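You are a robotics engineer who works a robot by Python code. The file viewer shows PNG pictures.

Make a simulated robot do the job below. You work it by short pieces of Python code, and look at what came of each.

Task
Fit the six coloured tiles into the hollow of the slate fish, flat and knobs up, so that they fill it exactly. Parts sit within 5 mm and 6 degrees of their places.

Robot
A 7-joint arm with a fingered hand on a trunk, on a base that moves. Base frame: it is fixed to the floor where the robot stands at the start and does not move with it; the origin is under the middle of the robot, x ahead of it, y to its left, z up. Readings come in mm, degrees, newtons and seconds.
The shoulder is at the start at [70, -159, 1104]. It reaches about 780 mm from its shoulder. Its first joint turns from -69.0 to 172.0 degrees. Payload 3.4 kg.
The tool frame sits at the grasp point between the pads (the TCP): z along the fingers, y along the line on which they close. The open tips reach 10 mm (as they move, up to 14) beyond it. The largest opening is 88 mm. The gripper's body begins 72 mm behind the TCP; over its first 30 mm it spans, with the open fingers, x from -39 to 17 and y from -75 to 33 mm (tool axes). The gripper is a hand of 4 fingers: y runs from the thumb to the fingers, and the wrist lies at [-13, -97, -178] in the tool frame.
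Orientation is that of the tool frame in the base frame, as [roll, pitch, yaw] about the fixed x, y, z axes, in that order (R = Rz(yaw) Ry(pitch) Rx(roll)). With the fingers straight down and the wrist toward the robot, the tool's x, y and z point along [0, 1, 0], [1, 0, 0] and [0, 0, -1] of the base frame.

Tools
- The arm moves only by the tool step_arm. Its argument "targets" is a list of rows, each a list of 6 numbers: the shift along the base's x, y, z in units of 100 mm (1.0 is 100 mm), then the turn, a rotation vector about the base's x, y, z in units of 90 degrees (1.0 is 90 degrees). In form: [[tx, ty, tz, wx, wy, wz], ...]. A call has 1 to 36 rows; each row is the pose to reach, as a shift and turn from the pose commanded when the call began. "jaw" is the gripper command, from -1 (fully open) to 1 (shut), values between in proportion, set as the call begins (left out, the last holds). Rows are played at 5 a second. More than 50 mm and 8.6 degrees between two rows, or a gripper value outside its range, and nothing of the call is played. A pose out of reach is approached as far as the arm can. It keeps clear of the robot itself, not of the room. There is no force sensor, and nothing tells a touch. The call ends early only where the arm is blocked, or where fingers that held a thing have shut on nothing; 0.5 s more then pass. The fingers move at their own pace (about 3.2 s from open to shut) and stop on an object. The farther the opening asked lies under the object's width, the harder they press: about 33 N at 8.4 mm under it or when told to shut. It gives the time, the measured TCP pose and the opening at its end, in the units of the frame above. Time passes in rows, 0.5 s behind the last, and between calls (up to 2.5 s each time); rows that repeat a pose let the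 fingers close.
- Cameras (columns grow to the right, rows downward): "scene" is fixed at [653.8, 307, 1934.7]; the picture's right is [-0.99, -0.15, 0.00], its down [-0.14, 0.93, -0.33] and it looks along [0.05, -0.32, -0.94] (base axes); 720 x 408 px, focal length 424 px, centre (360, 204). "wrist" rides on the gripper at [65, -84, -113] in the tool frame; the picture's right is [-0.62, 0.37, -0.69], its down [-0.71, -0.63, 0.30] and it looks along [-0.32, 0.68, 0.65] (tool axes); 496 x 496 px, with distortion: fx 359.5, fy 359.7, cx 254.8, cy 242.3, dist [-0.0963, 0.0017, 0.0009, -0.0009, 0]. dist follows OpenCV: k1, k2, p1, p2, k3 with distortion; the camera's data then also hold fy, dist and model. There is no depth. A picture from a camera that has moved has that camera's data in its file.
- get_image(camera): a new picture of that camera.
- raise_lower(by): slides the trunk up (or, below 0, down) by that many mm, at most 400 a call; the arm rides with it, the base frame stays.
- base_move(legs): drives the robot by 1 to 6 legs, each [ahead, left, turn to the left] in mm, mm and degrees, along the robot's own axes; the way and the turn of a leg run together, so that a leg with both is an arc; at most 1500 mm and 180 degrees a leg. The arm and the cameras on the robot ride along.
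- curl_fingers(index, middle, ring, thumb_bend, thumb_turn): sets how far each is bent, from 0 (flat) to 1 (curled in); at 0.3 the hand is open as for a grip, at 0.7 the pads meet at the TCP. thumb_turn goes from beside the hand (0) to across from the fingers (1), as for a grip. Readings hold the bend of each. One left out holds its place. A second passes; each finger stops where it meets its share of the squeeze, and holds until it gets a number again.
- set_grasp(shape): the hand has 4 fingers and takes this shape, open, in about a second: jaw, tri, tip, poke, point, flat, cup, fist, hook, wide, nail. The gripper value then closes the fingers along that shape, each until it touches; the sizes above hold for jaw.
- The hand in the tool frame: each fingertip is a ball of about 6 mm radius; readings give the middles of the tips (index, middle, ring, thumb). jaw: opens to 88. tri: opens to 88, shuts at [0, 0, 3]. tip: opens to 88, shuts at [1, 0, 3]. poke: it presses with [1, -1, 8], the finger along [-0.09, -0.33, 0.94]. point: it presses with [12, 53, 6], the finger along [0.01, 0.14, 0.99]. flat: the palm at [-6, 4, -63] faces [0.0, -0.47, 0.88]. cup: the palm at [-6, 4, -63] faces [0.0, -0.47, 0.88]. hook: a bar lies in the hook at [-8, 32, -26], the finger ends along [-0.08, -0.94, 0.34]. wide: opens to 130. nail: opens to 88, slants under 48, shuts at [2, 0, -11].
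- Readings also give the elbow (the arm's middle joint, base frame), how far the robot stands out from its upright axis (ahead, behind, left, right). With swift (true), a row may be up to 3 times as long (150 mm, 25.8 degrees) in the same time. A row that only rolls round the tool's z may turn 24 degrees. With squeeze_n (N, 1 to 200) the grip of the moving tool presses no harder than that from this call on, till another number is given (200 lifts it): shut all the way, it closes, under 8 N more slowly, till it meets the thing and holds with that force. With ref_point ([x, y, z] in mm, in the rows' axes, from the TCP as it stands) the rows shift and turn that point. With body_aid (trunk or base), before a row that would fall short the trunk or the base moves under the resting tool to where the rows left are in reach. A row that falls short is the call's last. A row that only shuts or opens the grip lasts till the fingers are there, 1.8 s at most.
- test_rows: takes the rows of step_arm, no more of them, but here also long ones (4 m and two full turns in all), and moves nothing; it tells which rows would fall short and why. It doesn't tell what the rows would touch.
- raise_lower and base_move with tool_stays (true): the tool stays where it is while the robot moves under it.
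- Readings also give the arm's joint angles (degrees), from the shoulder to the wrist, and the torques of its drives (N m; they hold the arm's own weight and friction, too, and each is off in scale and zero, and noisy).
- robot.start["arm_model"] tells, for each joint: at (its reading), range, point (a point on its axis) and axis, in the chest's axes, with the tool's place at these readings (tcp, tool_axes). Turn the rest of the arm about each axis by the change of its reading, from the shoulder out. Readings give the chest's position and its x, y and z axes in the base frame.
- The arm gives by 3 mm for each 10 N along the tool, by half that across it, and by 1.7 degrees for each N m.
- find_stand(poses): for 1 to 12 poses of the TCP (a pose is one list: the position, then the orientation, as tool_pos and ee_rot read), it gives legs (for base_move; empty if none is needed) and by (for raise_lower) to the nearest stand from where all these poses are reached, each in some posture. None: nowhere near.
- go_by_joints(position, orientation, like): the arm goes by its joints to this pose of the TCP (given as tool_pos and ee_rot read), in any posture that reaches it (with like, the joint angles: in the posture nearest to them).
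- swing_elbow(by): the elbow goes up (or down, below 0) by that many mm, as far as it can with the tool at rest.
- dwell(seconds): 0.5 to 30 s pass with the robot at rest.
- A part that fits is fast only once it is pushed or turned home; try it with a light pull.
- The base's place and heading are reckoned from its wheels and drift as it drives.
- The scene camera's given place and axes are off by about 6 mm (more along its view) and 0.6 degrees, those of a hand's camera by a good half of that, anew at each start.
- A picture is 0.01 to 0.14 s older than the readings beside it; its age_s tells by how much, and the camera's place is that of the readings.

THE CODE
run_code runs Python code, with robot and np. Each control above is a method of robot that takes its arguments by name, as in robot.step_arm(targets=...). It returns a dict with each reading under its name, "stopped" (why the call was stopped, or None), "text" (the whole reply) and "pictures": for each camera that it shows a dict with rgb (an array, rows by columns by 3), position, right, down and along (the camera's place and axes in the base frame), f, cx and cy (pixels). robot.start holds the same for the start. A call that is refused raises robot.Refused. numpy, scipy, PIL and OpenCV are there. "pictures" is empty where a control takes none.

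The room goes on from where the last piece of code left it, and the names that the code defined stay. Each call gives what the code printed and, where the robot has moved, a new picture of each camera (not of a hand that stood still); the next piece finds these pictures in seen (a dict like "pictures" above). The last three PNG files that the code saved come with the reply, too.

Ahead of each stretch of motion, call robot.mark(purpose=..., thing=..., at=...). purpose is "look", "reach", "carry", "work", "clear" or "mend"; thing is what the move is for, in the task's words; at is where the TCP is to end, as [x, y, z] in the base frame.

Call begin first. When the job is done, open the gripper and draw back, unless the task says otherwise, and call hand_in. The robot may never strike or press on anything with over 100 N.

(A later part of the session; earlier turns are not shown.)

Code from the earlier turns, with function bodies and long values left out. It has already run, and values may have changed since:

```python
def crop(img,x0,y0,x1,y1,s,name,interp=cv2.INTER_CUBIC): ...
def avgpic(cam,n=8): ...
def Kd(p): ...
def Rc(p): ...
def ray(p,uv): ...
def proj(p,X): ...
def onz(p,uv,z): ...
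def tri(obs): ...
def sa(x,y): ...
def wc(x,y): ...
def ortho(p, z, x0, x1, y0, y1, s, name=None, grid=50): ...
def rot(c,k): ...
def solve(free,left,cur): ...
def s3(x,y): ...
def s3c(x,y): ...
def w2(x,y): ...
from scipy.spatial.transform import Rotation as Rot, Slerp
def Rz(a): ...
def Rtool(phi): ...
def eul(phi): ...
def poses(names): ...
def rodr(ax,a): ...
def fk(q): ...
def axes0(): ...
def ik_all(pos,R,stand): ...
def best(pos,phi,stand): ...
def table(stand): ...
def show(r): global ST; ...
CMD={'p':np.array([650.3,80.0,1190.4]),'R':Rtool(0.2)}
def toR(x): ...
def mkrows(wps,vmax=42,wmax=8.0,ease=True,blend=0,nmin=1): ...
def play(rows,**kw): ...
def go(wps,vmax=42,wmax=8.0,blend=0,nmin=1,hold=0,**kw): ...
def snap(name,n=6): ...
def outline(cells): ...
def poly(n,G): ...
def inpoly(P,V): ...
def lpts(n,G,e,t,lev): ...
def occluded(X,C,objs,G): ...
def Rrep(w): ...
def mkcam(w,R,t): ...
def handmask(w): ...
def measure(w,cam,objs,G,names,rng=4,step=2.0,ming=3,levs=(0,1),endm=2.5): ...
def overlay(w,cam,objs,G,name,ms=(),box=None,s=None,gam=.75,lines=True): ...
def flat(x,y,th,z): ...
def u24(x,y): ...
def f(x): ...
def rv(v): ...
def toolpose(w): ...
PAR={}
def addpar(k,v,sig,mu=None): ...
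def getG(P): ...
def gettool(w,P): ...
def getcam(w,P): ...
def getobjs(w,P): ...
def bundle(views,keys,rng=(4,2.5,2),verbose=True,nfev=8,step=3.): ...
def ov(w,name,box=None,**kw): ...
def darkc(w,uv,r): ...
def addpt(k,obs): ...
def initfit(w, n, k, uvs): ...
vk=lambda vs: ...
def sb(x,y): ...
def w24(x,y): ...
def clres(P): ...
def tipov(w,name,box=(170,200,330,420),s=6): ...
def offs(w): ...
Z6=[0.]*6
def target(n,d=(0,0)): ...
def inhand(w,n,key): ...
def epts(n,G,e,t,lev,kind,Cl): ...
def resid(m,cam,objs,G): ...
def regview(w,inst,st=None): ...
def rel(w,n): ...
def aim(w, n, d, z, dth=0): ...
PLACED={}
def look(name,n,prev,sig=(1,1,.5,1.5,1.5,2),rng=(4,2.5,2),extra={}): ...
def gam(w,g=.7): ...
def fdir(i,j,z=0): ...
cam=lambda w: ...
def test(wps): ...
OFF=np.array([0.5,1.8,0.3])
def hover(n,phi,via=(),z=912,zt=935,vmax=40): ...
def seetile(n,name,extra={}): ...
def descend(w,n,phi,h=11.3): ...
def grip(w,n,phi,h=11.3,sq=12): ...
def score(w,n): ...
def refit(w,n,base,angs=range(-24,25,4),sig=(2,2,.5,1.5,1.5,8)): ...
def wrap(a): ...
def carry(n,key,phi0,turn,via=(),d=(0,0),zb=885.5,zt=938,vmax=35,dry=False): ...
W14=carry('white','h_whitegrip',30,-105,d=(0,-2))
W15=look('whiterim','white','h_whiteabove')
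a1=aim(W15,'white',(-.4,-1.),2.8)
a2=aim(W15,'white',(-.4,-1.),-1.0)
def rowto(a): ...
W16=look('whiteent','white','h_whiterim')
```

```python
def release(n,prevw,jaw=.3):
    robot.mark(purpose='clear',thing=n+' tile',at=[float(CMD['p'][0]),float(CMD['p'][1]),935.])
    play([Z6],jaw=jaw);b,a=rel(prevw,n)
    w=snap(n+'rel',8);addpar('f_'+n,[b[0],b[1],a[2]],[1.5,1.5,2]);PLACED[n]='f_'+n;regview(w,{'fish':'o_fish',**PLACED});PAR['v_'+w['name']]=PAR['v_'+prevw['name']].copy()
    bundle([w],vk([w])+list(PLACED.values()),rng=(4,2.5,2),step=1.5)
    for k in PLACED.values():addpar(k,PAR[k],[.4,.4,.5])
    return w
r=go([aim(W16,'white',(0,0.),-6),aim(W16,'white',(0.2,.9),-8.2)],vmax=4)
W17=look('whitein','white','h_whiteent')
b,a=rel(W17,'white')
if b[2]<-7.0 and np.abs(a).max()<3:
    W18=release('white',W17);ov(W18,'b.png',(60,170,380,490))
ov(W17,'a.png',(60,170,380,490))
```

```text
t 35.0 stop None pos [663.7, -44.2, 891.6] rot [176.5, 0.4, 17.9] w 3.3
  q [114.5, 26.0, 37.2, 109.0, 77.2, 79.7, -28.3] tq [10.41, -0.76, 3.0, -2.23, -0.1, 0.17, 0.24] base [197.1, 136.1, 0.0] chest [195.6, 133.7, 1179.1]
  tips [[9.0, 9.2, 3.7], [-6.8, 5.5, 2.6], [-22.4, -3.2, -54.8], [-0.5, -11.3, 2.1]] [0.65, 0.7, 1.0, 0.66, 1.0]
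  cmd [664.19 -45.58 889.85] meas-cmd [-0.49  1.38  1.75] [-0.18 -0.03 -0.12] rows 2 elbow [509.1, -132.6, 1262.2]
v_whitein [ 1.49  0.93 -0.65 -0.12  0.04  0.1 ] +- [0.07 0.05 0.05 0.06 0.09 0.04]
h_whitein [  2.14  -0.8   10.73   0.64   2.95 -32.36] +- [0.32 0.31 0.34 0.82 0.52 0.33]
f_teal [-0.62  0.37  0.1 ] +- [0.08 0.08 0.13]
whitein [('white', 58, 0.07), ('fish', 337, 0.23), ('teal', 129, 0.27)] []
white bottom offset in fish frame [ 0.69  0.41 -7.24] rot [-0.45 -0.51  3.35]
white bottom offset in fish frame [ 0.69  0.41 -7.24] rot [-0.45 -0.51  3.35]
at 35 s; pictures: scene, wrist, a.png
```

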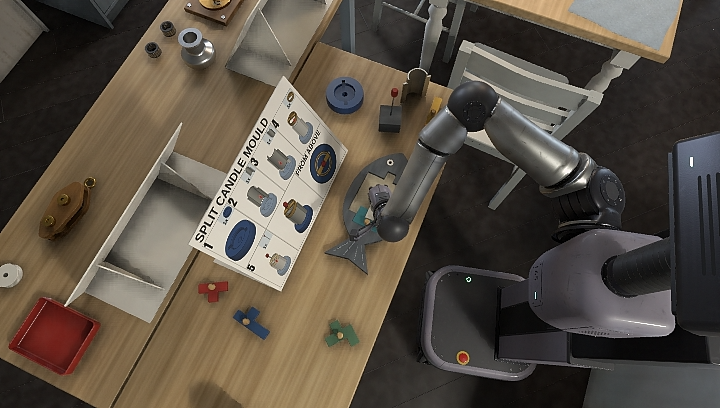

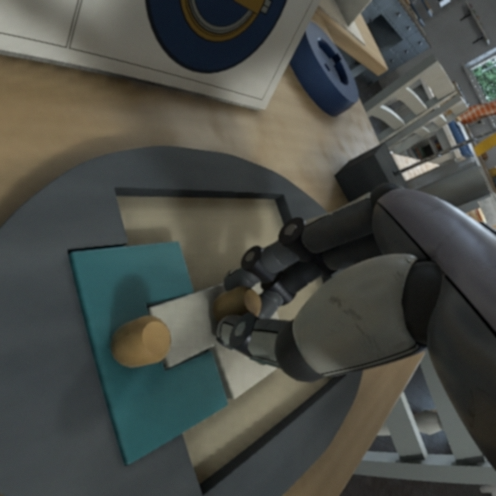

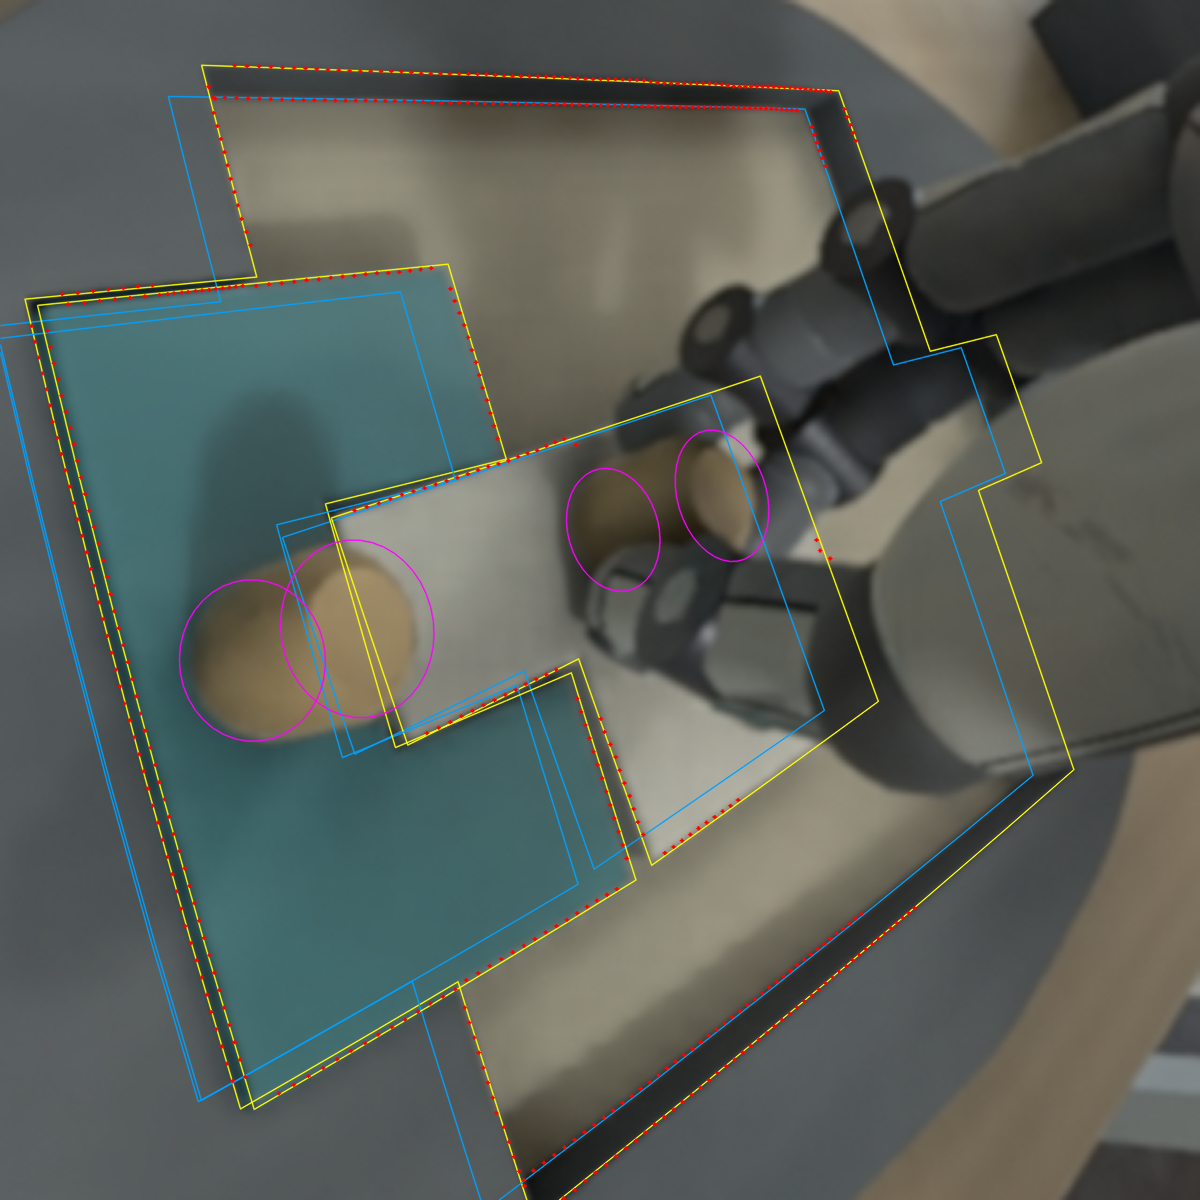

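```python
r=go([aim(W17,'white',(-.3,1.0),-8.3)],vmax=4)
W17b=look('whitein2','white','h_whitein')
b,a=rel(W17b,'white')
if b[2]<-7.0 and np.abs(a).max()<2.2:
    W18=release('white',W17b);ov(W18,'b.png',(60,170,380,490))
ov(W17b,'a.png',(60,170,380,490))
```

```text
t 35.7 stop None pos [662.5, -43.1, 891.9] rot [177.5, 0.5, 14.7] w 3.3
  q [114.0, 26.1, 38.1, 107.4, 79.8, 80.2, -27.7] tq [8.99, -1.04, 3.05, -1.23, 0.33, -0.14, 0.11] base [197.1, 136.0, 0.0] chest [196.8, 134.1, 1177.0]
  tips [[9.0, 9.2, 3.7], [-6.8, 5.5, 2.6], [-22.4, -3.2, -54.8], [-1.2, -11.5, 4.1]] [0.65, 0.7, 1.0, 0.66, 1.0]
  cmd [663.51 -44.81 888.79] meas-cmd [-1.01  1.71  3.11] [0.16 0.   0.02] rows 1 elbow [512.3, -128.6, 1263.4]
v_whitein2 [ 1.74  1.04 -0.43 -0.09  0.02  0.1 ] +- [0.06 0.05 0.05 0.05 0.09 0.04]
h_whitein2 [  2.01  -0.32  10.68   0.82   2.04 -29.98] +- [0.53 0.43 0.46 0.99 0.58 0.57]
f_teal [-0.65  0.41  0.01] +- [0.07 0.08 0.13]
whitein2 [('white', 29, 0.06), ('fish', 336, 0.21), ('teal', 136, 0.22)] []
white bottom offset in fish frame [ 0.12  0.68 -7.48] rot [-0.32 -0.53  2.47]
white bottom offset in fish frame [ 0.12  0.68 -7.48] rot [-0.32 -0.53  2.47]
at 36 s; pictures: scene, wrist, a.png
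```

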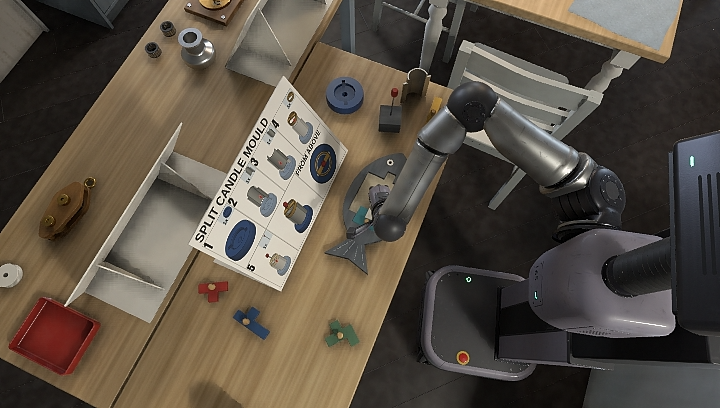

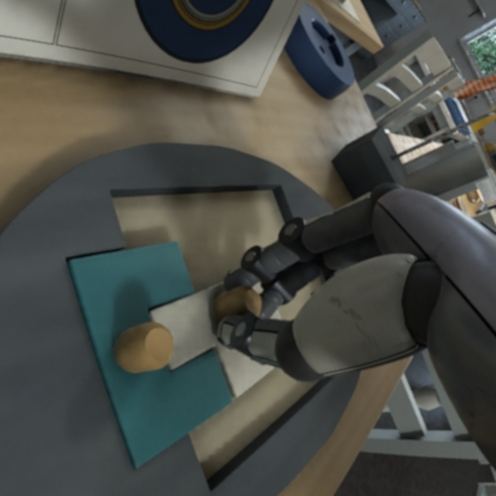

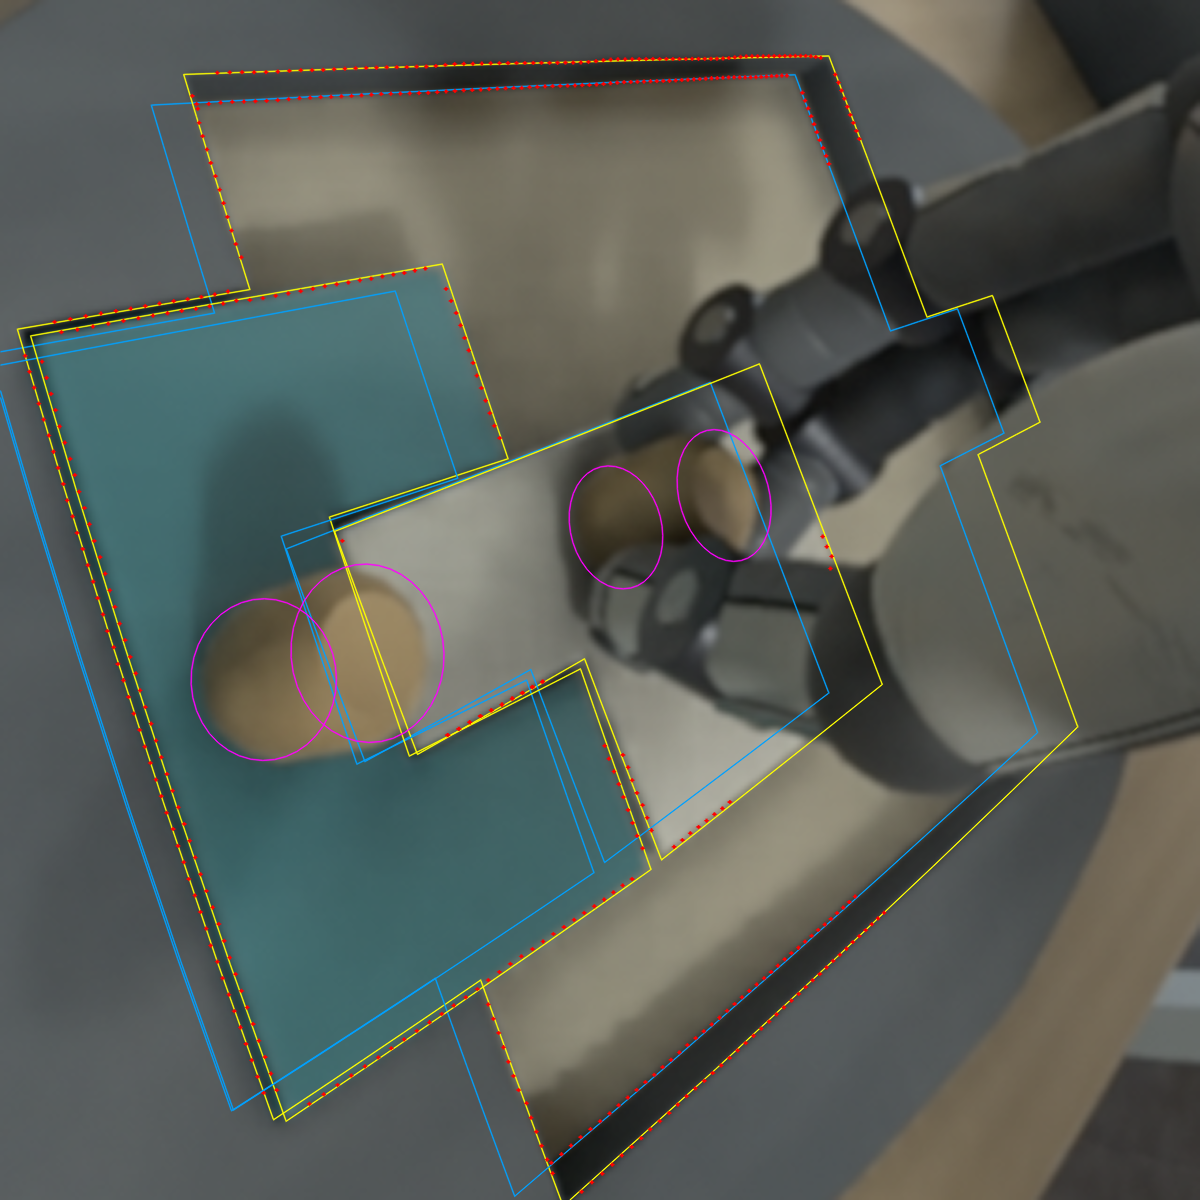

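```python
r=go([(CMD['p']+fdir(-.3,0,1.8),Rz(-2.5)@CMD['R'])],nmin=2)
W17c=look('whitein3','white','h_whitein2')
W18=release('white',W17c);ov(W18,'b.png',(60,170,380,490));crop(gam(W18),60,170,380,490,3.7,'a.png')
```

```text
t 36.7 stop None pos [662.3, -42.9, 892.6] rot [177.7, 0.4, 12.0] w 2.7
  q [113.6, 25.9, 38.5, 106.5, 81.5, 81.1, -26.6] tq [10.93, -0.74, 3.12, -2.35, -0.14, 0.24, 0.19] base [197.0, 136.1, 0.0] chest [196.9, 134.3, 1176.9]
  tips [[7.2, 9.5, 5.1], [-6.8, 5.5, 2.6], [-22.4, -3.2, -54.8], [-0.6, -10.8, 3.0]] [0.64, 0.7, 1.0, 0.66, 1.0]
  cmd [663.22 -44.72 890.59] meas-cmd [-0.92  1.82  2.01] [ 0.38 -0.06 -0.18] rows 2 elbow [515.4, -130.4, 1258.7]
v_whitein3 [ 1.63  0.61 -0.36 -0.14  0.01  0.14] +- [0.06 0.05 0.06 0.05 0.09 0.04]
h_whitein3 [  2.63  -0.62  10.82   1.03   1.75 -30.38] +- [0.42 0.34 0.46 0.76 0.7  0.49]
f_teal [-0.51  0.36 -0.17] +- [0.07 0.08 0.14]
whitein3 [('white', 30, 0.06), ('fish', 336, 0.21), ('teal', 139, 0.19)] []
white bottom offset in fish frame [-0.19  0.88 -7.21] rot [-0.36 -0.86 -0.48]
t 38.2 stop None pos [663.4, -42.2, 891.6] rot [177.7, 0.4, 12.1] w 30.7
  q [113.5, 25.8, 38.5, 106.3, 81.5, 81.0, -26.6] tq [11.48, -0.2, 2.97, -2.0, -0.15, 0.3, 0.22] base [197.1, 136.1, 0.0] chest [197.1, 134.3, 1176.9]
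  tips [[8.3, 20.2, 3.1], [-7.0, 20.3, 2.5], [-21.2, -6.3, -46.4], [0.3, -21.8, 2.9]] [0.56, 0.56, 0.95, 0.57, 1.0]
  cmd [663.22 -44.72 890.59] meas-cmd [0.18 2.52 1.01] [ 0.38 -0.06 -0.08] rows 1 elbow [513.2, -128.5, 1260.0]
white bottom offset in fish frame [-0.19  0.88 -7.21] rot [-0.36 -0.86 -0.48]
v_whiterel [ 0.67  0.12 -0.87 -0.15  0.07  0.08] +- [0.06 0.05 0.06 0.05 0.09 0.04]
f_teal [-0.48  0.45 -0.22] +- [0.08 0.08 0.13]
f_white [-0.34  0.76 -0.2 ] +- [0.19 0.25 0.67]
whiterel [('fish', 333, 0.24), ('teal', 136, 0.14), ('white', 18, 0.09)] []
at 38 s; pictures: scene, wrist, b.png, a.png
```

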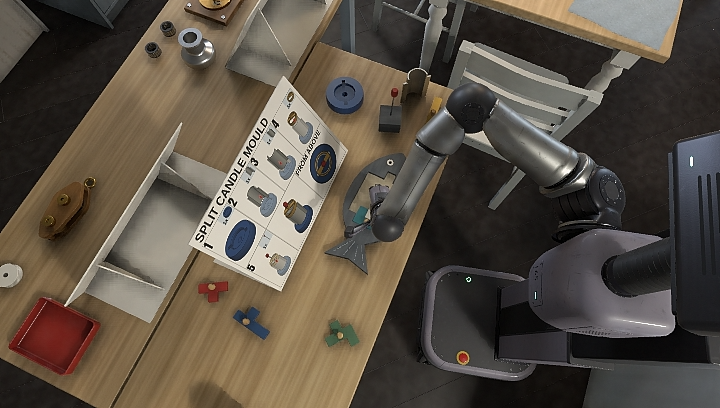

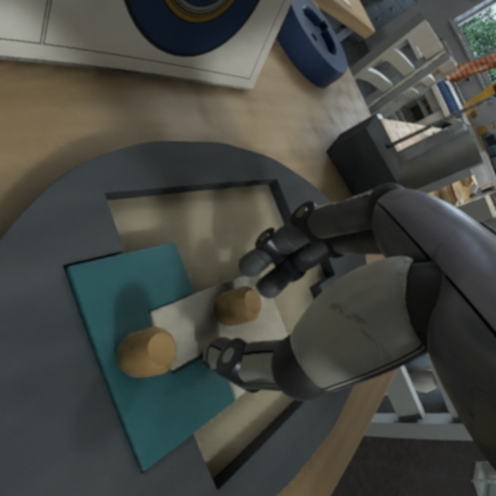

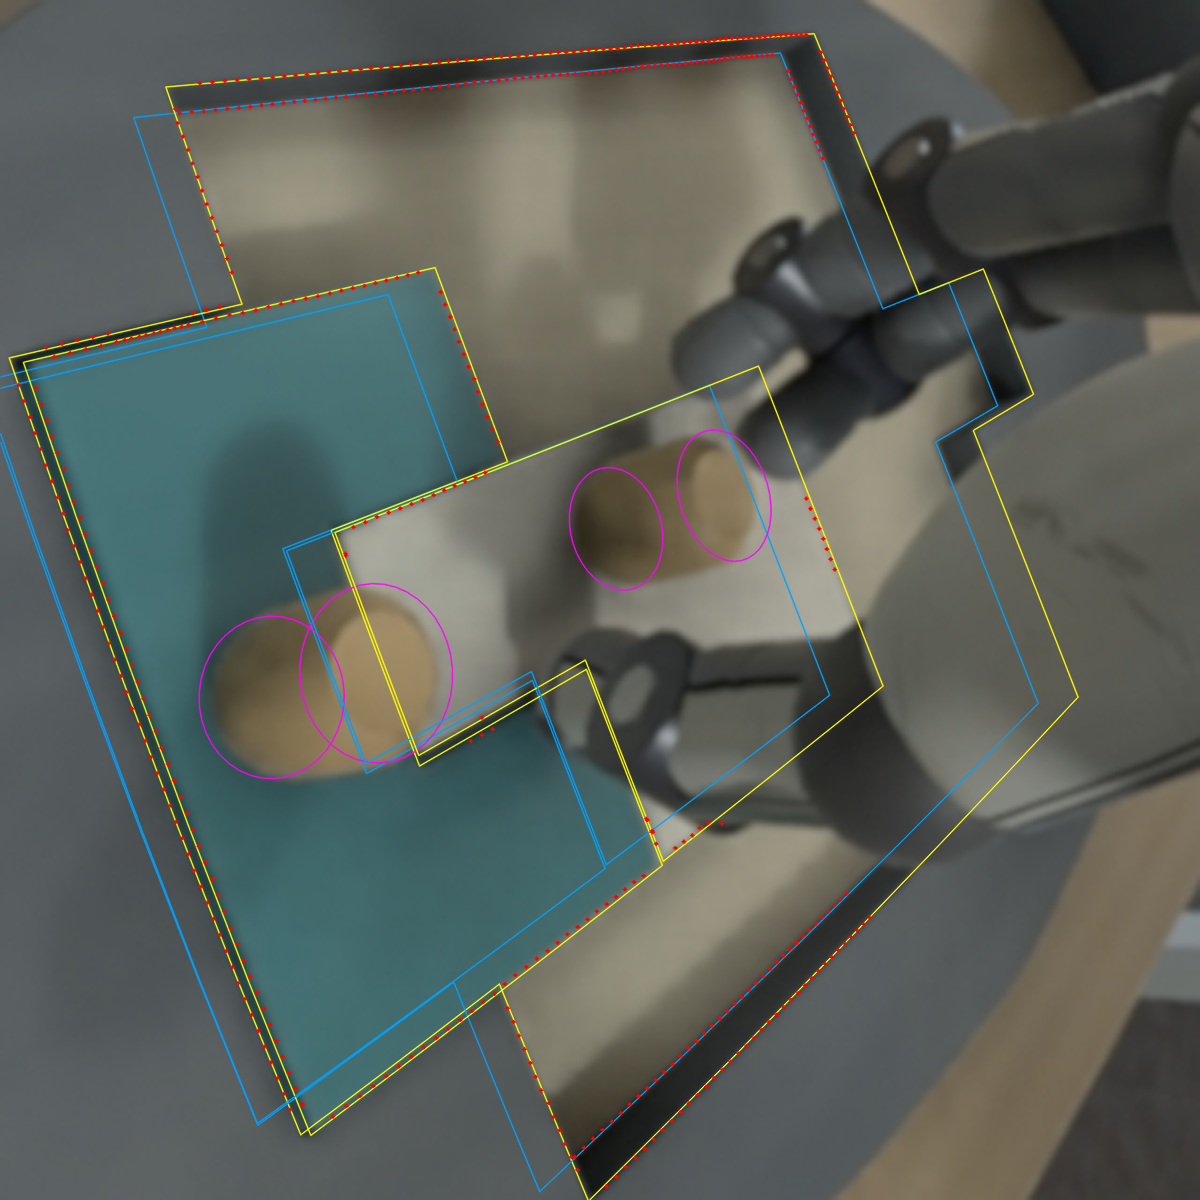

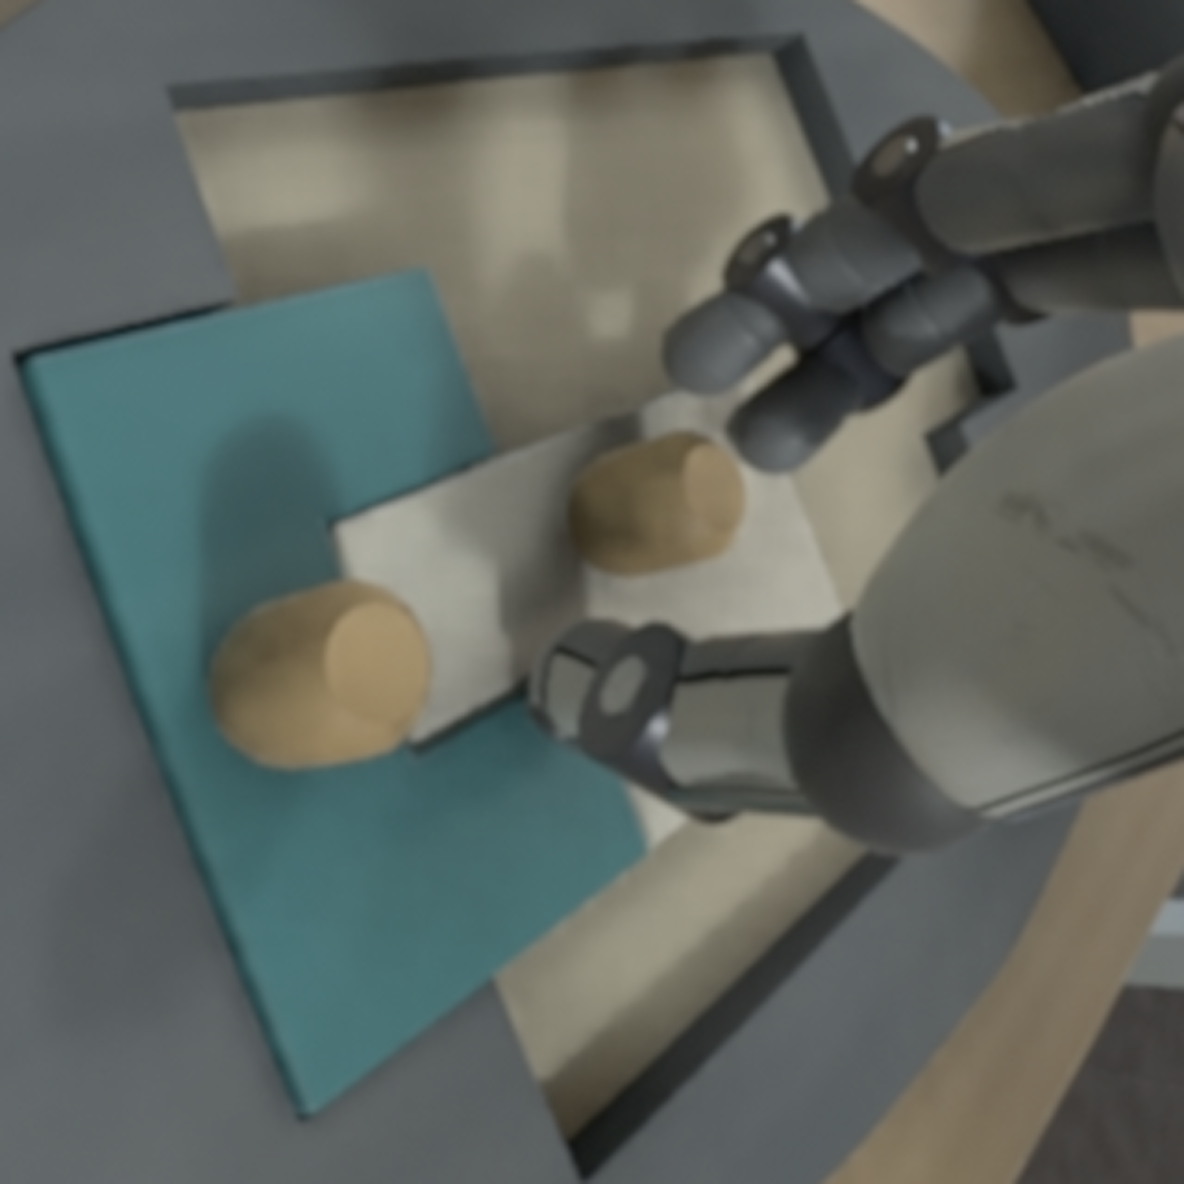

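```python
def descend(w,n,phi,h=11.):
    to=getobjs(w,PAR)[n][1];tg=to-Rtool(phi)@[-.1,-.5,h]
    return go([(tg-offs(w)+[0,0,14],phi),(tg-offs(w),phi)],vmax=14)
W19=hover('yellow',-80,via=[((560,-270,935),-80)])
ov(W19,'a.png')
```

```text
t 41.1 stop None pos [539.8, -348.8, 911.6] rot [-179.7, -0.2, 9.9] w 30.5
  q [159.2, 46.9, -31.0, 116.9, 62.1, 42.2, -45.5] tq [5.39, -7.45, 1.68, -3.09, -0.21, 0.21, 0.24] base [197.1, 136.1, 0.0] chest [196.3, 133.8, 1179.7]
  tips [[5.9, 21.5, 3.0], [-7.0, 20.3, 2.5], [-21.2, -6.3, -46.4], [0.3, -21.8, 2.9]] [0.56, 0.56, 0.95, 0.57, 1.0]
  cmd [ 541.27 -351.52  911.7 ] meas-cmd [-1.47  2.72 -0.1 ] [ 0.33 -0.15 -0.1 ] rows 12 elbow [352.8, -238.4, 1339.0]
v_yellowhover [ 0.   -0.01 -0.67  0.    0.   -0.  ] +- [0.3  0.3  0.62 0.12 0.12 0.12]
o_yellowhover [ 541.57 -348.2   -11.73] +- [0.41 0.37 0.19]
yellowhover [('yellow', 103, 0.11)] []
knob in tool [ 1.77 -1.18 41.13]
at 41 s; pictures: scene, wrist, a.png
```

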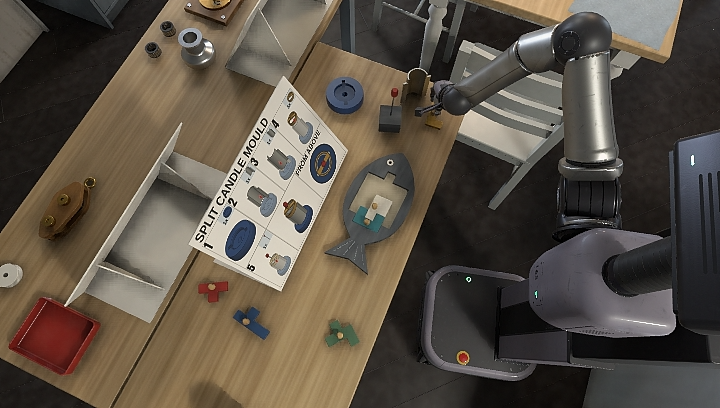

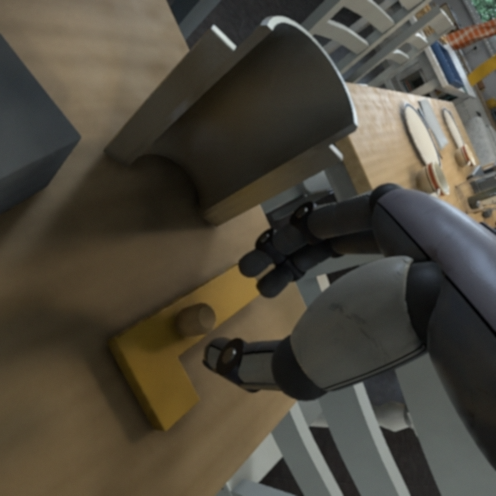

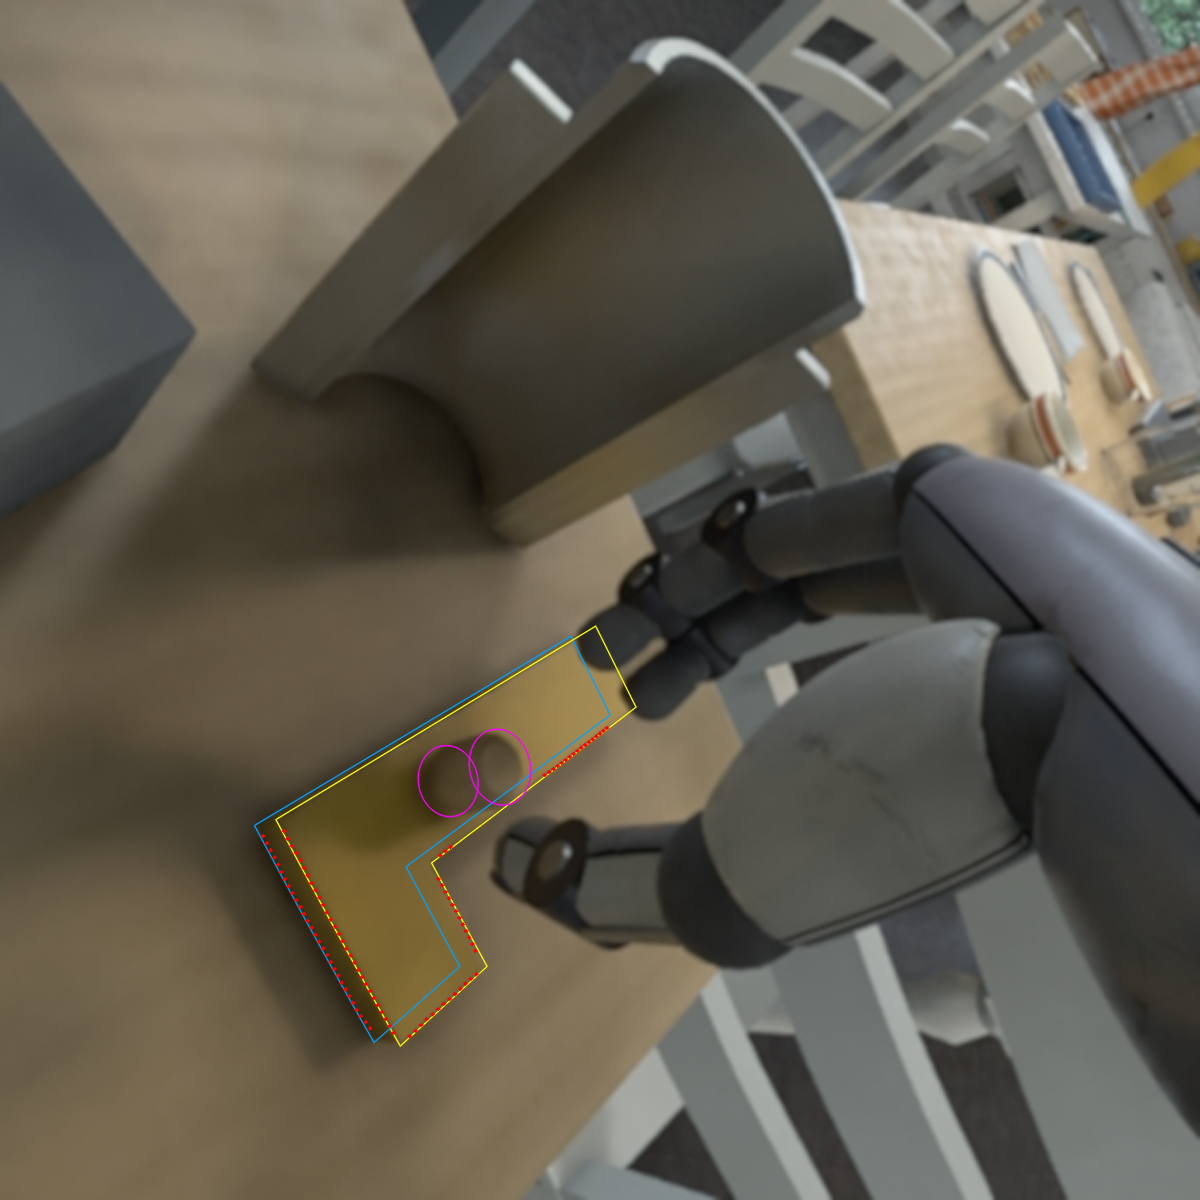

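```python
yp=PAR['o_yellow'];xy,th=target('yellow');ph=-80
oks=[]
for d in(174,190):
    oks.append(test([((*yp[:2],882),ph),((*yp[:2],938),ph),((545,-220,938),ph+d*.4),((570,-130,938),ph+d*.7),((*xy,938),ph+d),((*xy,890),ph+d)]));print(d,oks[-1])
def grip(w,n,phi,h=11.,sq=12):
    descend(w,n,phi,h)
    robot.get_image(camera='wrist')
    w1=snap(n+'pre');k='o_'+n+'pre';addpar(k,PAR[w['inst'][n]],[4,4,4]);regview(w1,{n:k});bundle([w1],vk([w1])+[k],rng=(5,3,2),step=1.5)
    R,t=gettool(w1,PAR);kt=R.T@(getobjs(w1,PAR)[n][1]-t);print('knob in tool',kt)
    m=w1['ms'][0];good=np.mean(np.abs(resid(m,getcam(w1,PAR),getobjs(w1,PAR),getG(PAR)))<.6)
    ov(w1,'a.png',(100,180,380,460))
    assert np.hypot(kt[0],kt[1]+.5)<2.5 and len(m['t'])>30 and good>.7,(kt,good)
    play([Z6],jaw=1,squeeze_n=sq);robot.get_image(camera='wrist')
    w2=snap(n+'grip');k='h_'+n+'grip';inhand(w1,n,k);regview(w2,{n:k});refit(w2,n,PAR[k]);ov(w2,'b.png',(100,180,380,460))
    return w1,w2
if oks[0].startswith('every'): W20,W21=grip(W19,'yellow',-80,10.6)
```

```text
174 every row is in reach

190 every row is in reach

t 42.2 stop None pos [543.0, -349.4, 881.5] rot [-179.7, -0.2, 9.9] w 30.5
  q [150.8, 48.4, -27.3, 114.4, 57.6, 41.3, -39.2] tq [5.93, -7.05, 1.48, -2.92, -0.19, 0.32, 0.26] base [197.1, 136.0, 0.0] chest [196.1, 133.7, 1179.3]
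  tips [[5.9, 21.5, 3.0], [-7.0, 20.3, 2.5], [-21.2, -6.3, -46.4], [0.3, -21.8, 2.9]] [0.56, 0.56, 0.95, 0.57, 1.0]
  cmd [ 543.13 -350.32  881.19] meas-cmd [-0.13  0.92  0.31] [ 0.33 -0.15 -0.1 ] rows 4 elbow [374.5, -241.0, 1317.6]
v_yellowpre [ 0.02  0.06 -0.82 -0.01 -0.02 -0.  ] +- [0.97 0.97 0.27 0.12 0.12 0.12]
o_yellowpre [ 541.28 -349.18  -11.58] +- [0.98 0.98 0.17]
yellowpre [('yellow', 146, 0.15)] []
knob in tool [-0.73 -1.14 11.08]
t 44.0 stop None pos [542.8, -349.5, 881.8] rot [-179.8, -0.2, 9.9] w 8.2
  q [150.9, 48.4, -27.4, 114.4, 57.5, 41.3, -39.2] tq [6.2, -7.55, 1.22, -2.64, -0.09, 0.2, 0.21] base [197.1, 136.1, 0.0] chest [196.0, 133.8, 1179.3]
  tips [[7.3, 11.1, 2.3], [-7.1, 9.4, 3.7], [-20.9, -5.5, -51.7], [0.4, -9.6, 2.3]] [0.65, 0.67, 0.99, 0.66, 1.0]
  cmd [ 543.13 -350.32  881.19] meas-cmd [-0.33  0.82  0.61] [ 0.23 -0.16 -0.1 ] rows 1 elbow [374.5, -241.0, 1317.6]
h_yellowgrip [-0.06 -0.88 10.73 -2.16  1.37 71.35] +- [0.18 0.17 0.42 0.8  0.84 0.44]
yellowgrip [('yellow', 78, 0.56)] []
[(34, 4), (33, 8), (32, -8), (30, 0)]
at 44 s; pictures: scene, wrist, a.png, b.png
```

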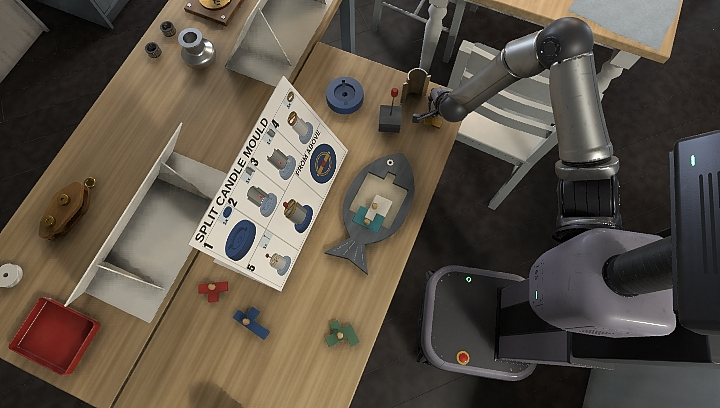

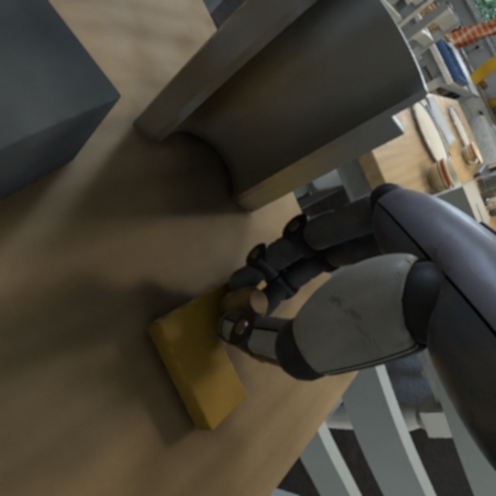

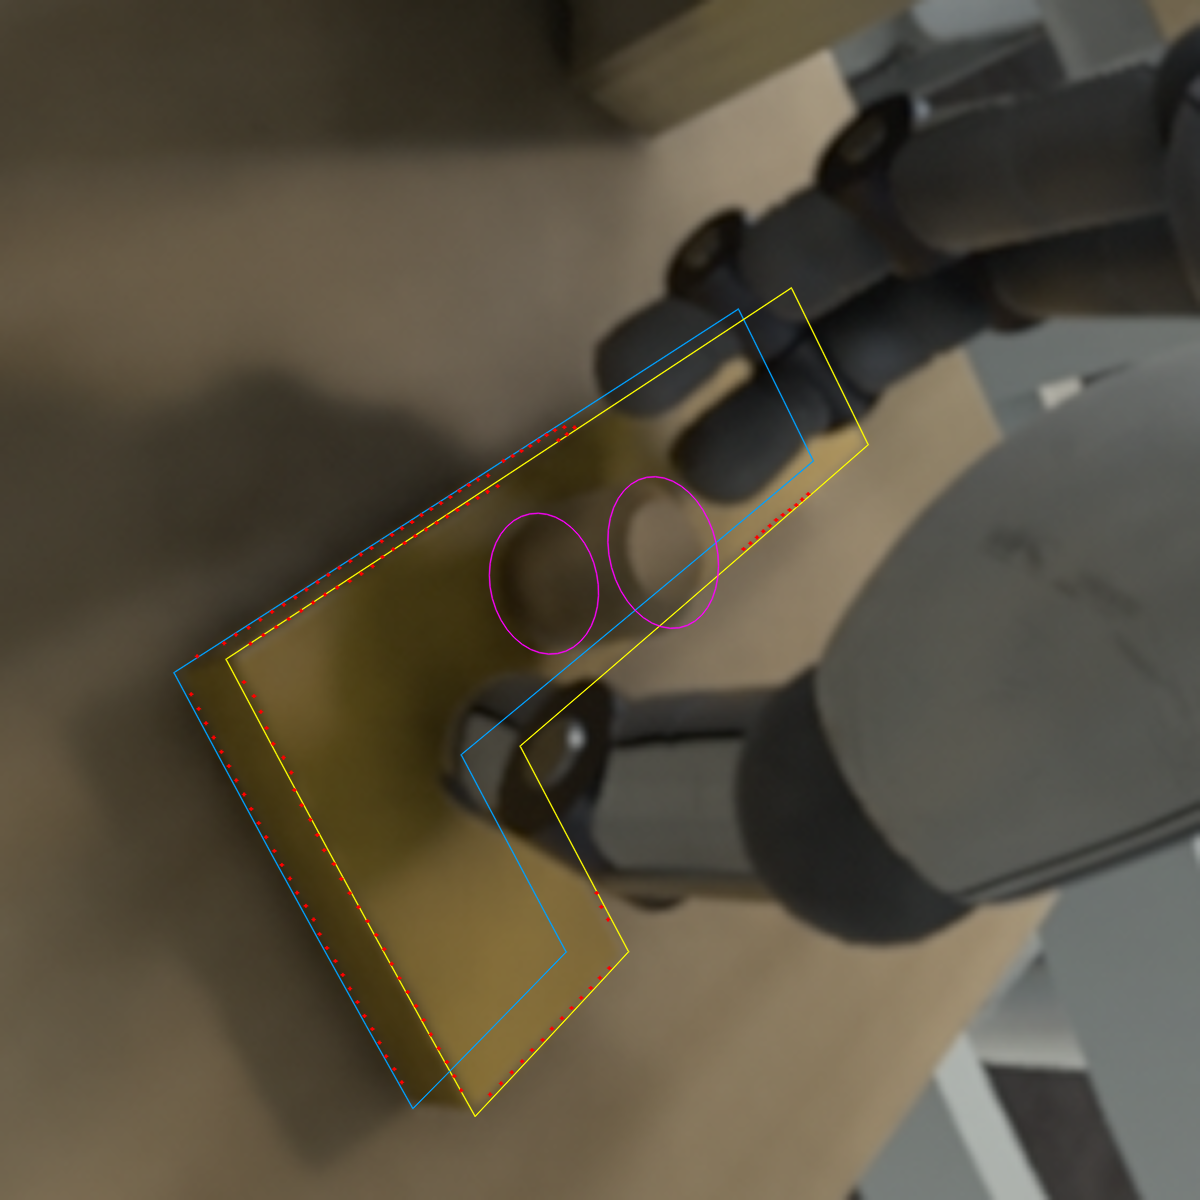

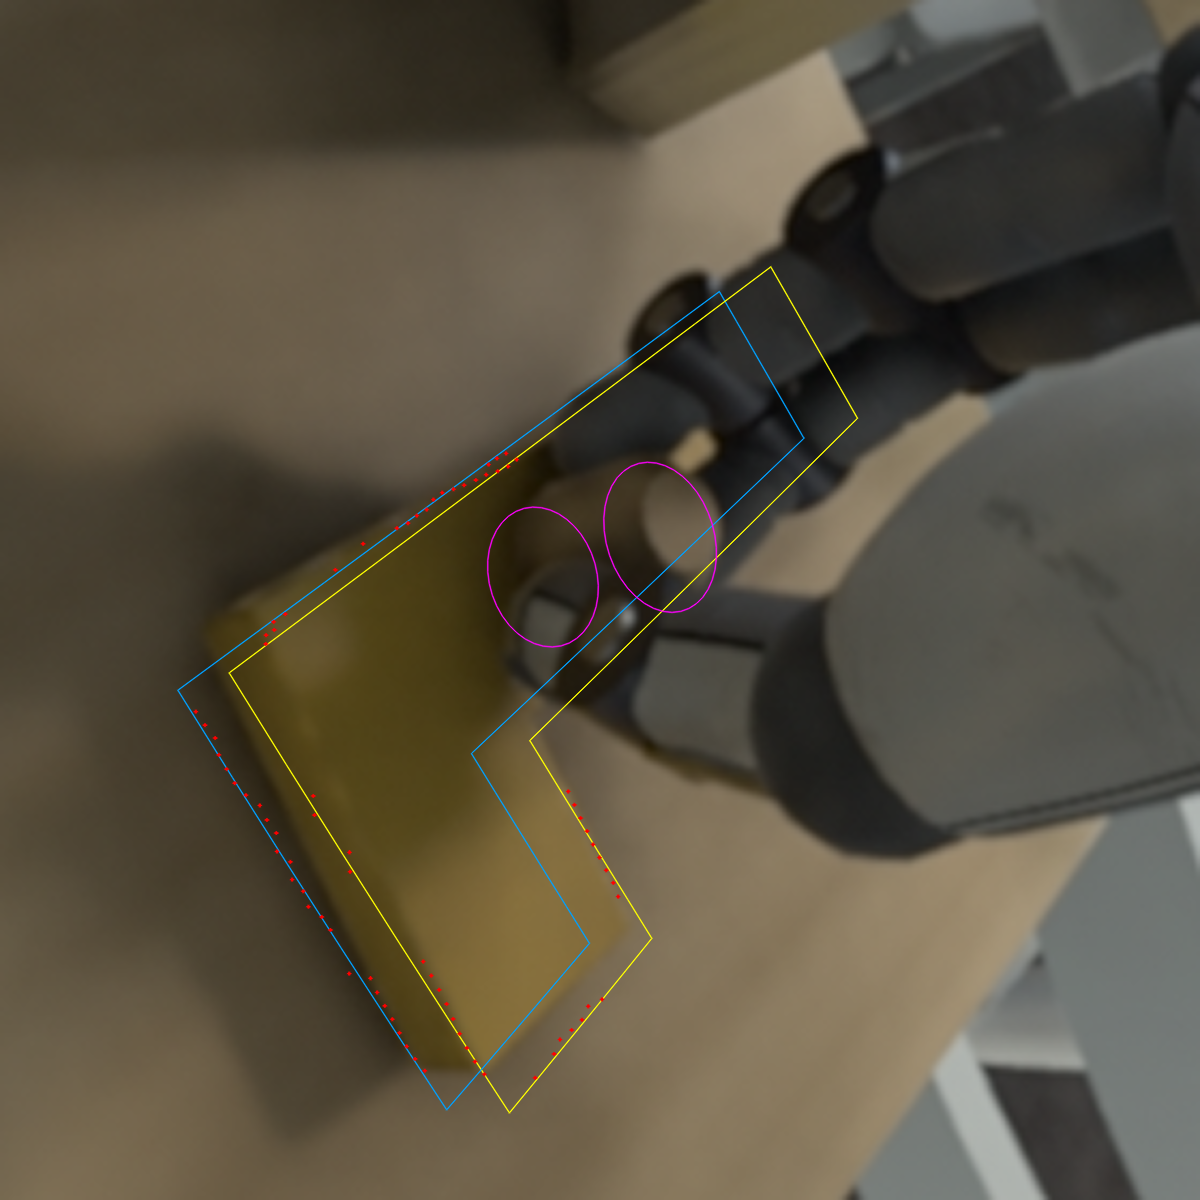

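```python
def refit(w,n,base,angs=range(-15,16,5),sig=(2,2,.5,1.5,1.5,8),shifts=[(0,0),(0,3),(2,0),(-2,1),(0,-2.5)]):
    k=w['inst'][n];base=np.array(base);res=[];use=w.pop('use',None);w['use']=[n]
    for a in angs:
      for s in shifts:
        v=base.copy();v[5]+=a;v[:2]+=s;addpar(k,v,sig);bundle([w],[k],rng=(6,3,2),step=2,verbose=False,nfev=5);res.append((score(w,n),(a,s),PAR[k].copy()))
    res.sort(key=lambda r:-r[0]);v=base.copy();v[[0,1,5]]=res[0][2][[0,1,5]];addpar(k,res[0][2],sig,v);bundle([w],[k],rng=(3,2),step=1.5)
    w.pop('use')
    if use:w['use']=use
    print([(round(r[0]),r[1]) for r in res[:4]])
inhand(W20,'yellow','h_yellowgrip');refit(W21,'yellow',PAR['h_yellowgrip']);ov(W21,'b.png',(100,180,380,460))
rows=carry('yellow','h_yellowgrip',-80,174,via=[(545,-220,938),(570,-130,938)],d=(0,-2),dry=True)
print(np.array(rows)*[100,100,100,90,90,90])
```

```text
h_yellowgrip [-0.67  2.18 10.69 -1.47  0.82 65.54] +- [0.37 0.17 0.45 0.94 0.95 0.63]
yellowgrip [('yellow', 75, 0.18)] []
[(61, (-5, (0, 3))), (61, (0, (0, 3))), (60, (5, (0, 3))), (49, (0, (-2, 1)))]
phi 96.77007330168237 26 every row is in reach

[[  0.    -0.    11.99   0.    -0.    -0.  ]
 [  0.     0.01  37.68   0.    -0.     0.  ]
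 [  0.13   9.08  56.81   0.    -0.     5.23]
 [  0.33  23.01  56.81   0.    -0.    13.25]
 [  0.53  36.95  56.81   0.    -0.    21.28]
 [  0.73  50.89  56.81   0.    -0.    29.3 ]
 [  0.93  64.83  56.81   0.    -0.    37.33]
 [  1.13  78.77  56.81   0.    -0.    45.36]
 [  1.33  92.7   56.81   0.    -0.    53.38]
 [  1.53 106.64  56.81   0.    -0.    61.41]
 [  1.73 120.58  56.81   0.    -0.    69.44]
 [  3.05 134.36  56.81   0.    -0.    77.46]
 [  6.73 147.8   56.81   0.    -0.    85.49]
 [ 10.46 161.23  56.81   0.    -0.    93.51]
 [ 14.19 174.66  56.81   0.    -0.   101.54]
 [ 17.92 188.09  56.81   0.    -0.   109.57]
 [ 21.65 201.52  56.81   0.    -0.   117.59]
 [ 25.4  214.95  56.81   0.    -0.   125.62]
 [ 31.01 227.6   56.81   0.    -0.   133.64]
 [ 37.9  239.71  56.81   0.    -0.   141.67]
 [ 44.79 251.83  56.81   0.    -0.   149.7 ]
 [ 51.68 263.95  56.81   0.    -0.   157.72]
 [ 58.57 276.07  56.81   0.    -0.   165.75]
 [ 65.46 288.18  56.54   0.    -0.   173.78]
 [ 68.03 292.7   36.7    0.    -0.   176.77]
 [ 68.03 292.71  24.71   0.    -0.   176.77]]
at 44 s; pictures: scene, wrist, b.png
```

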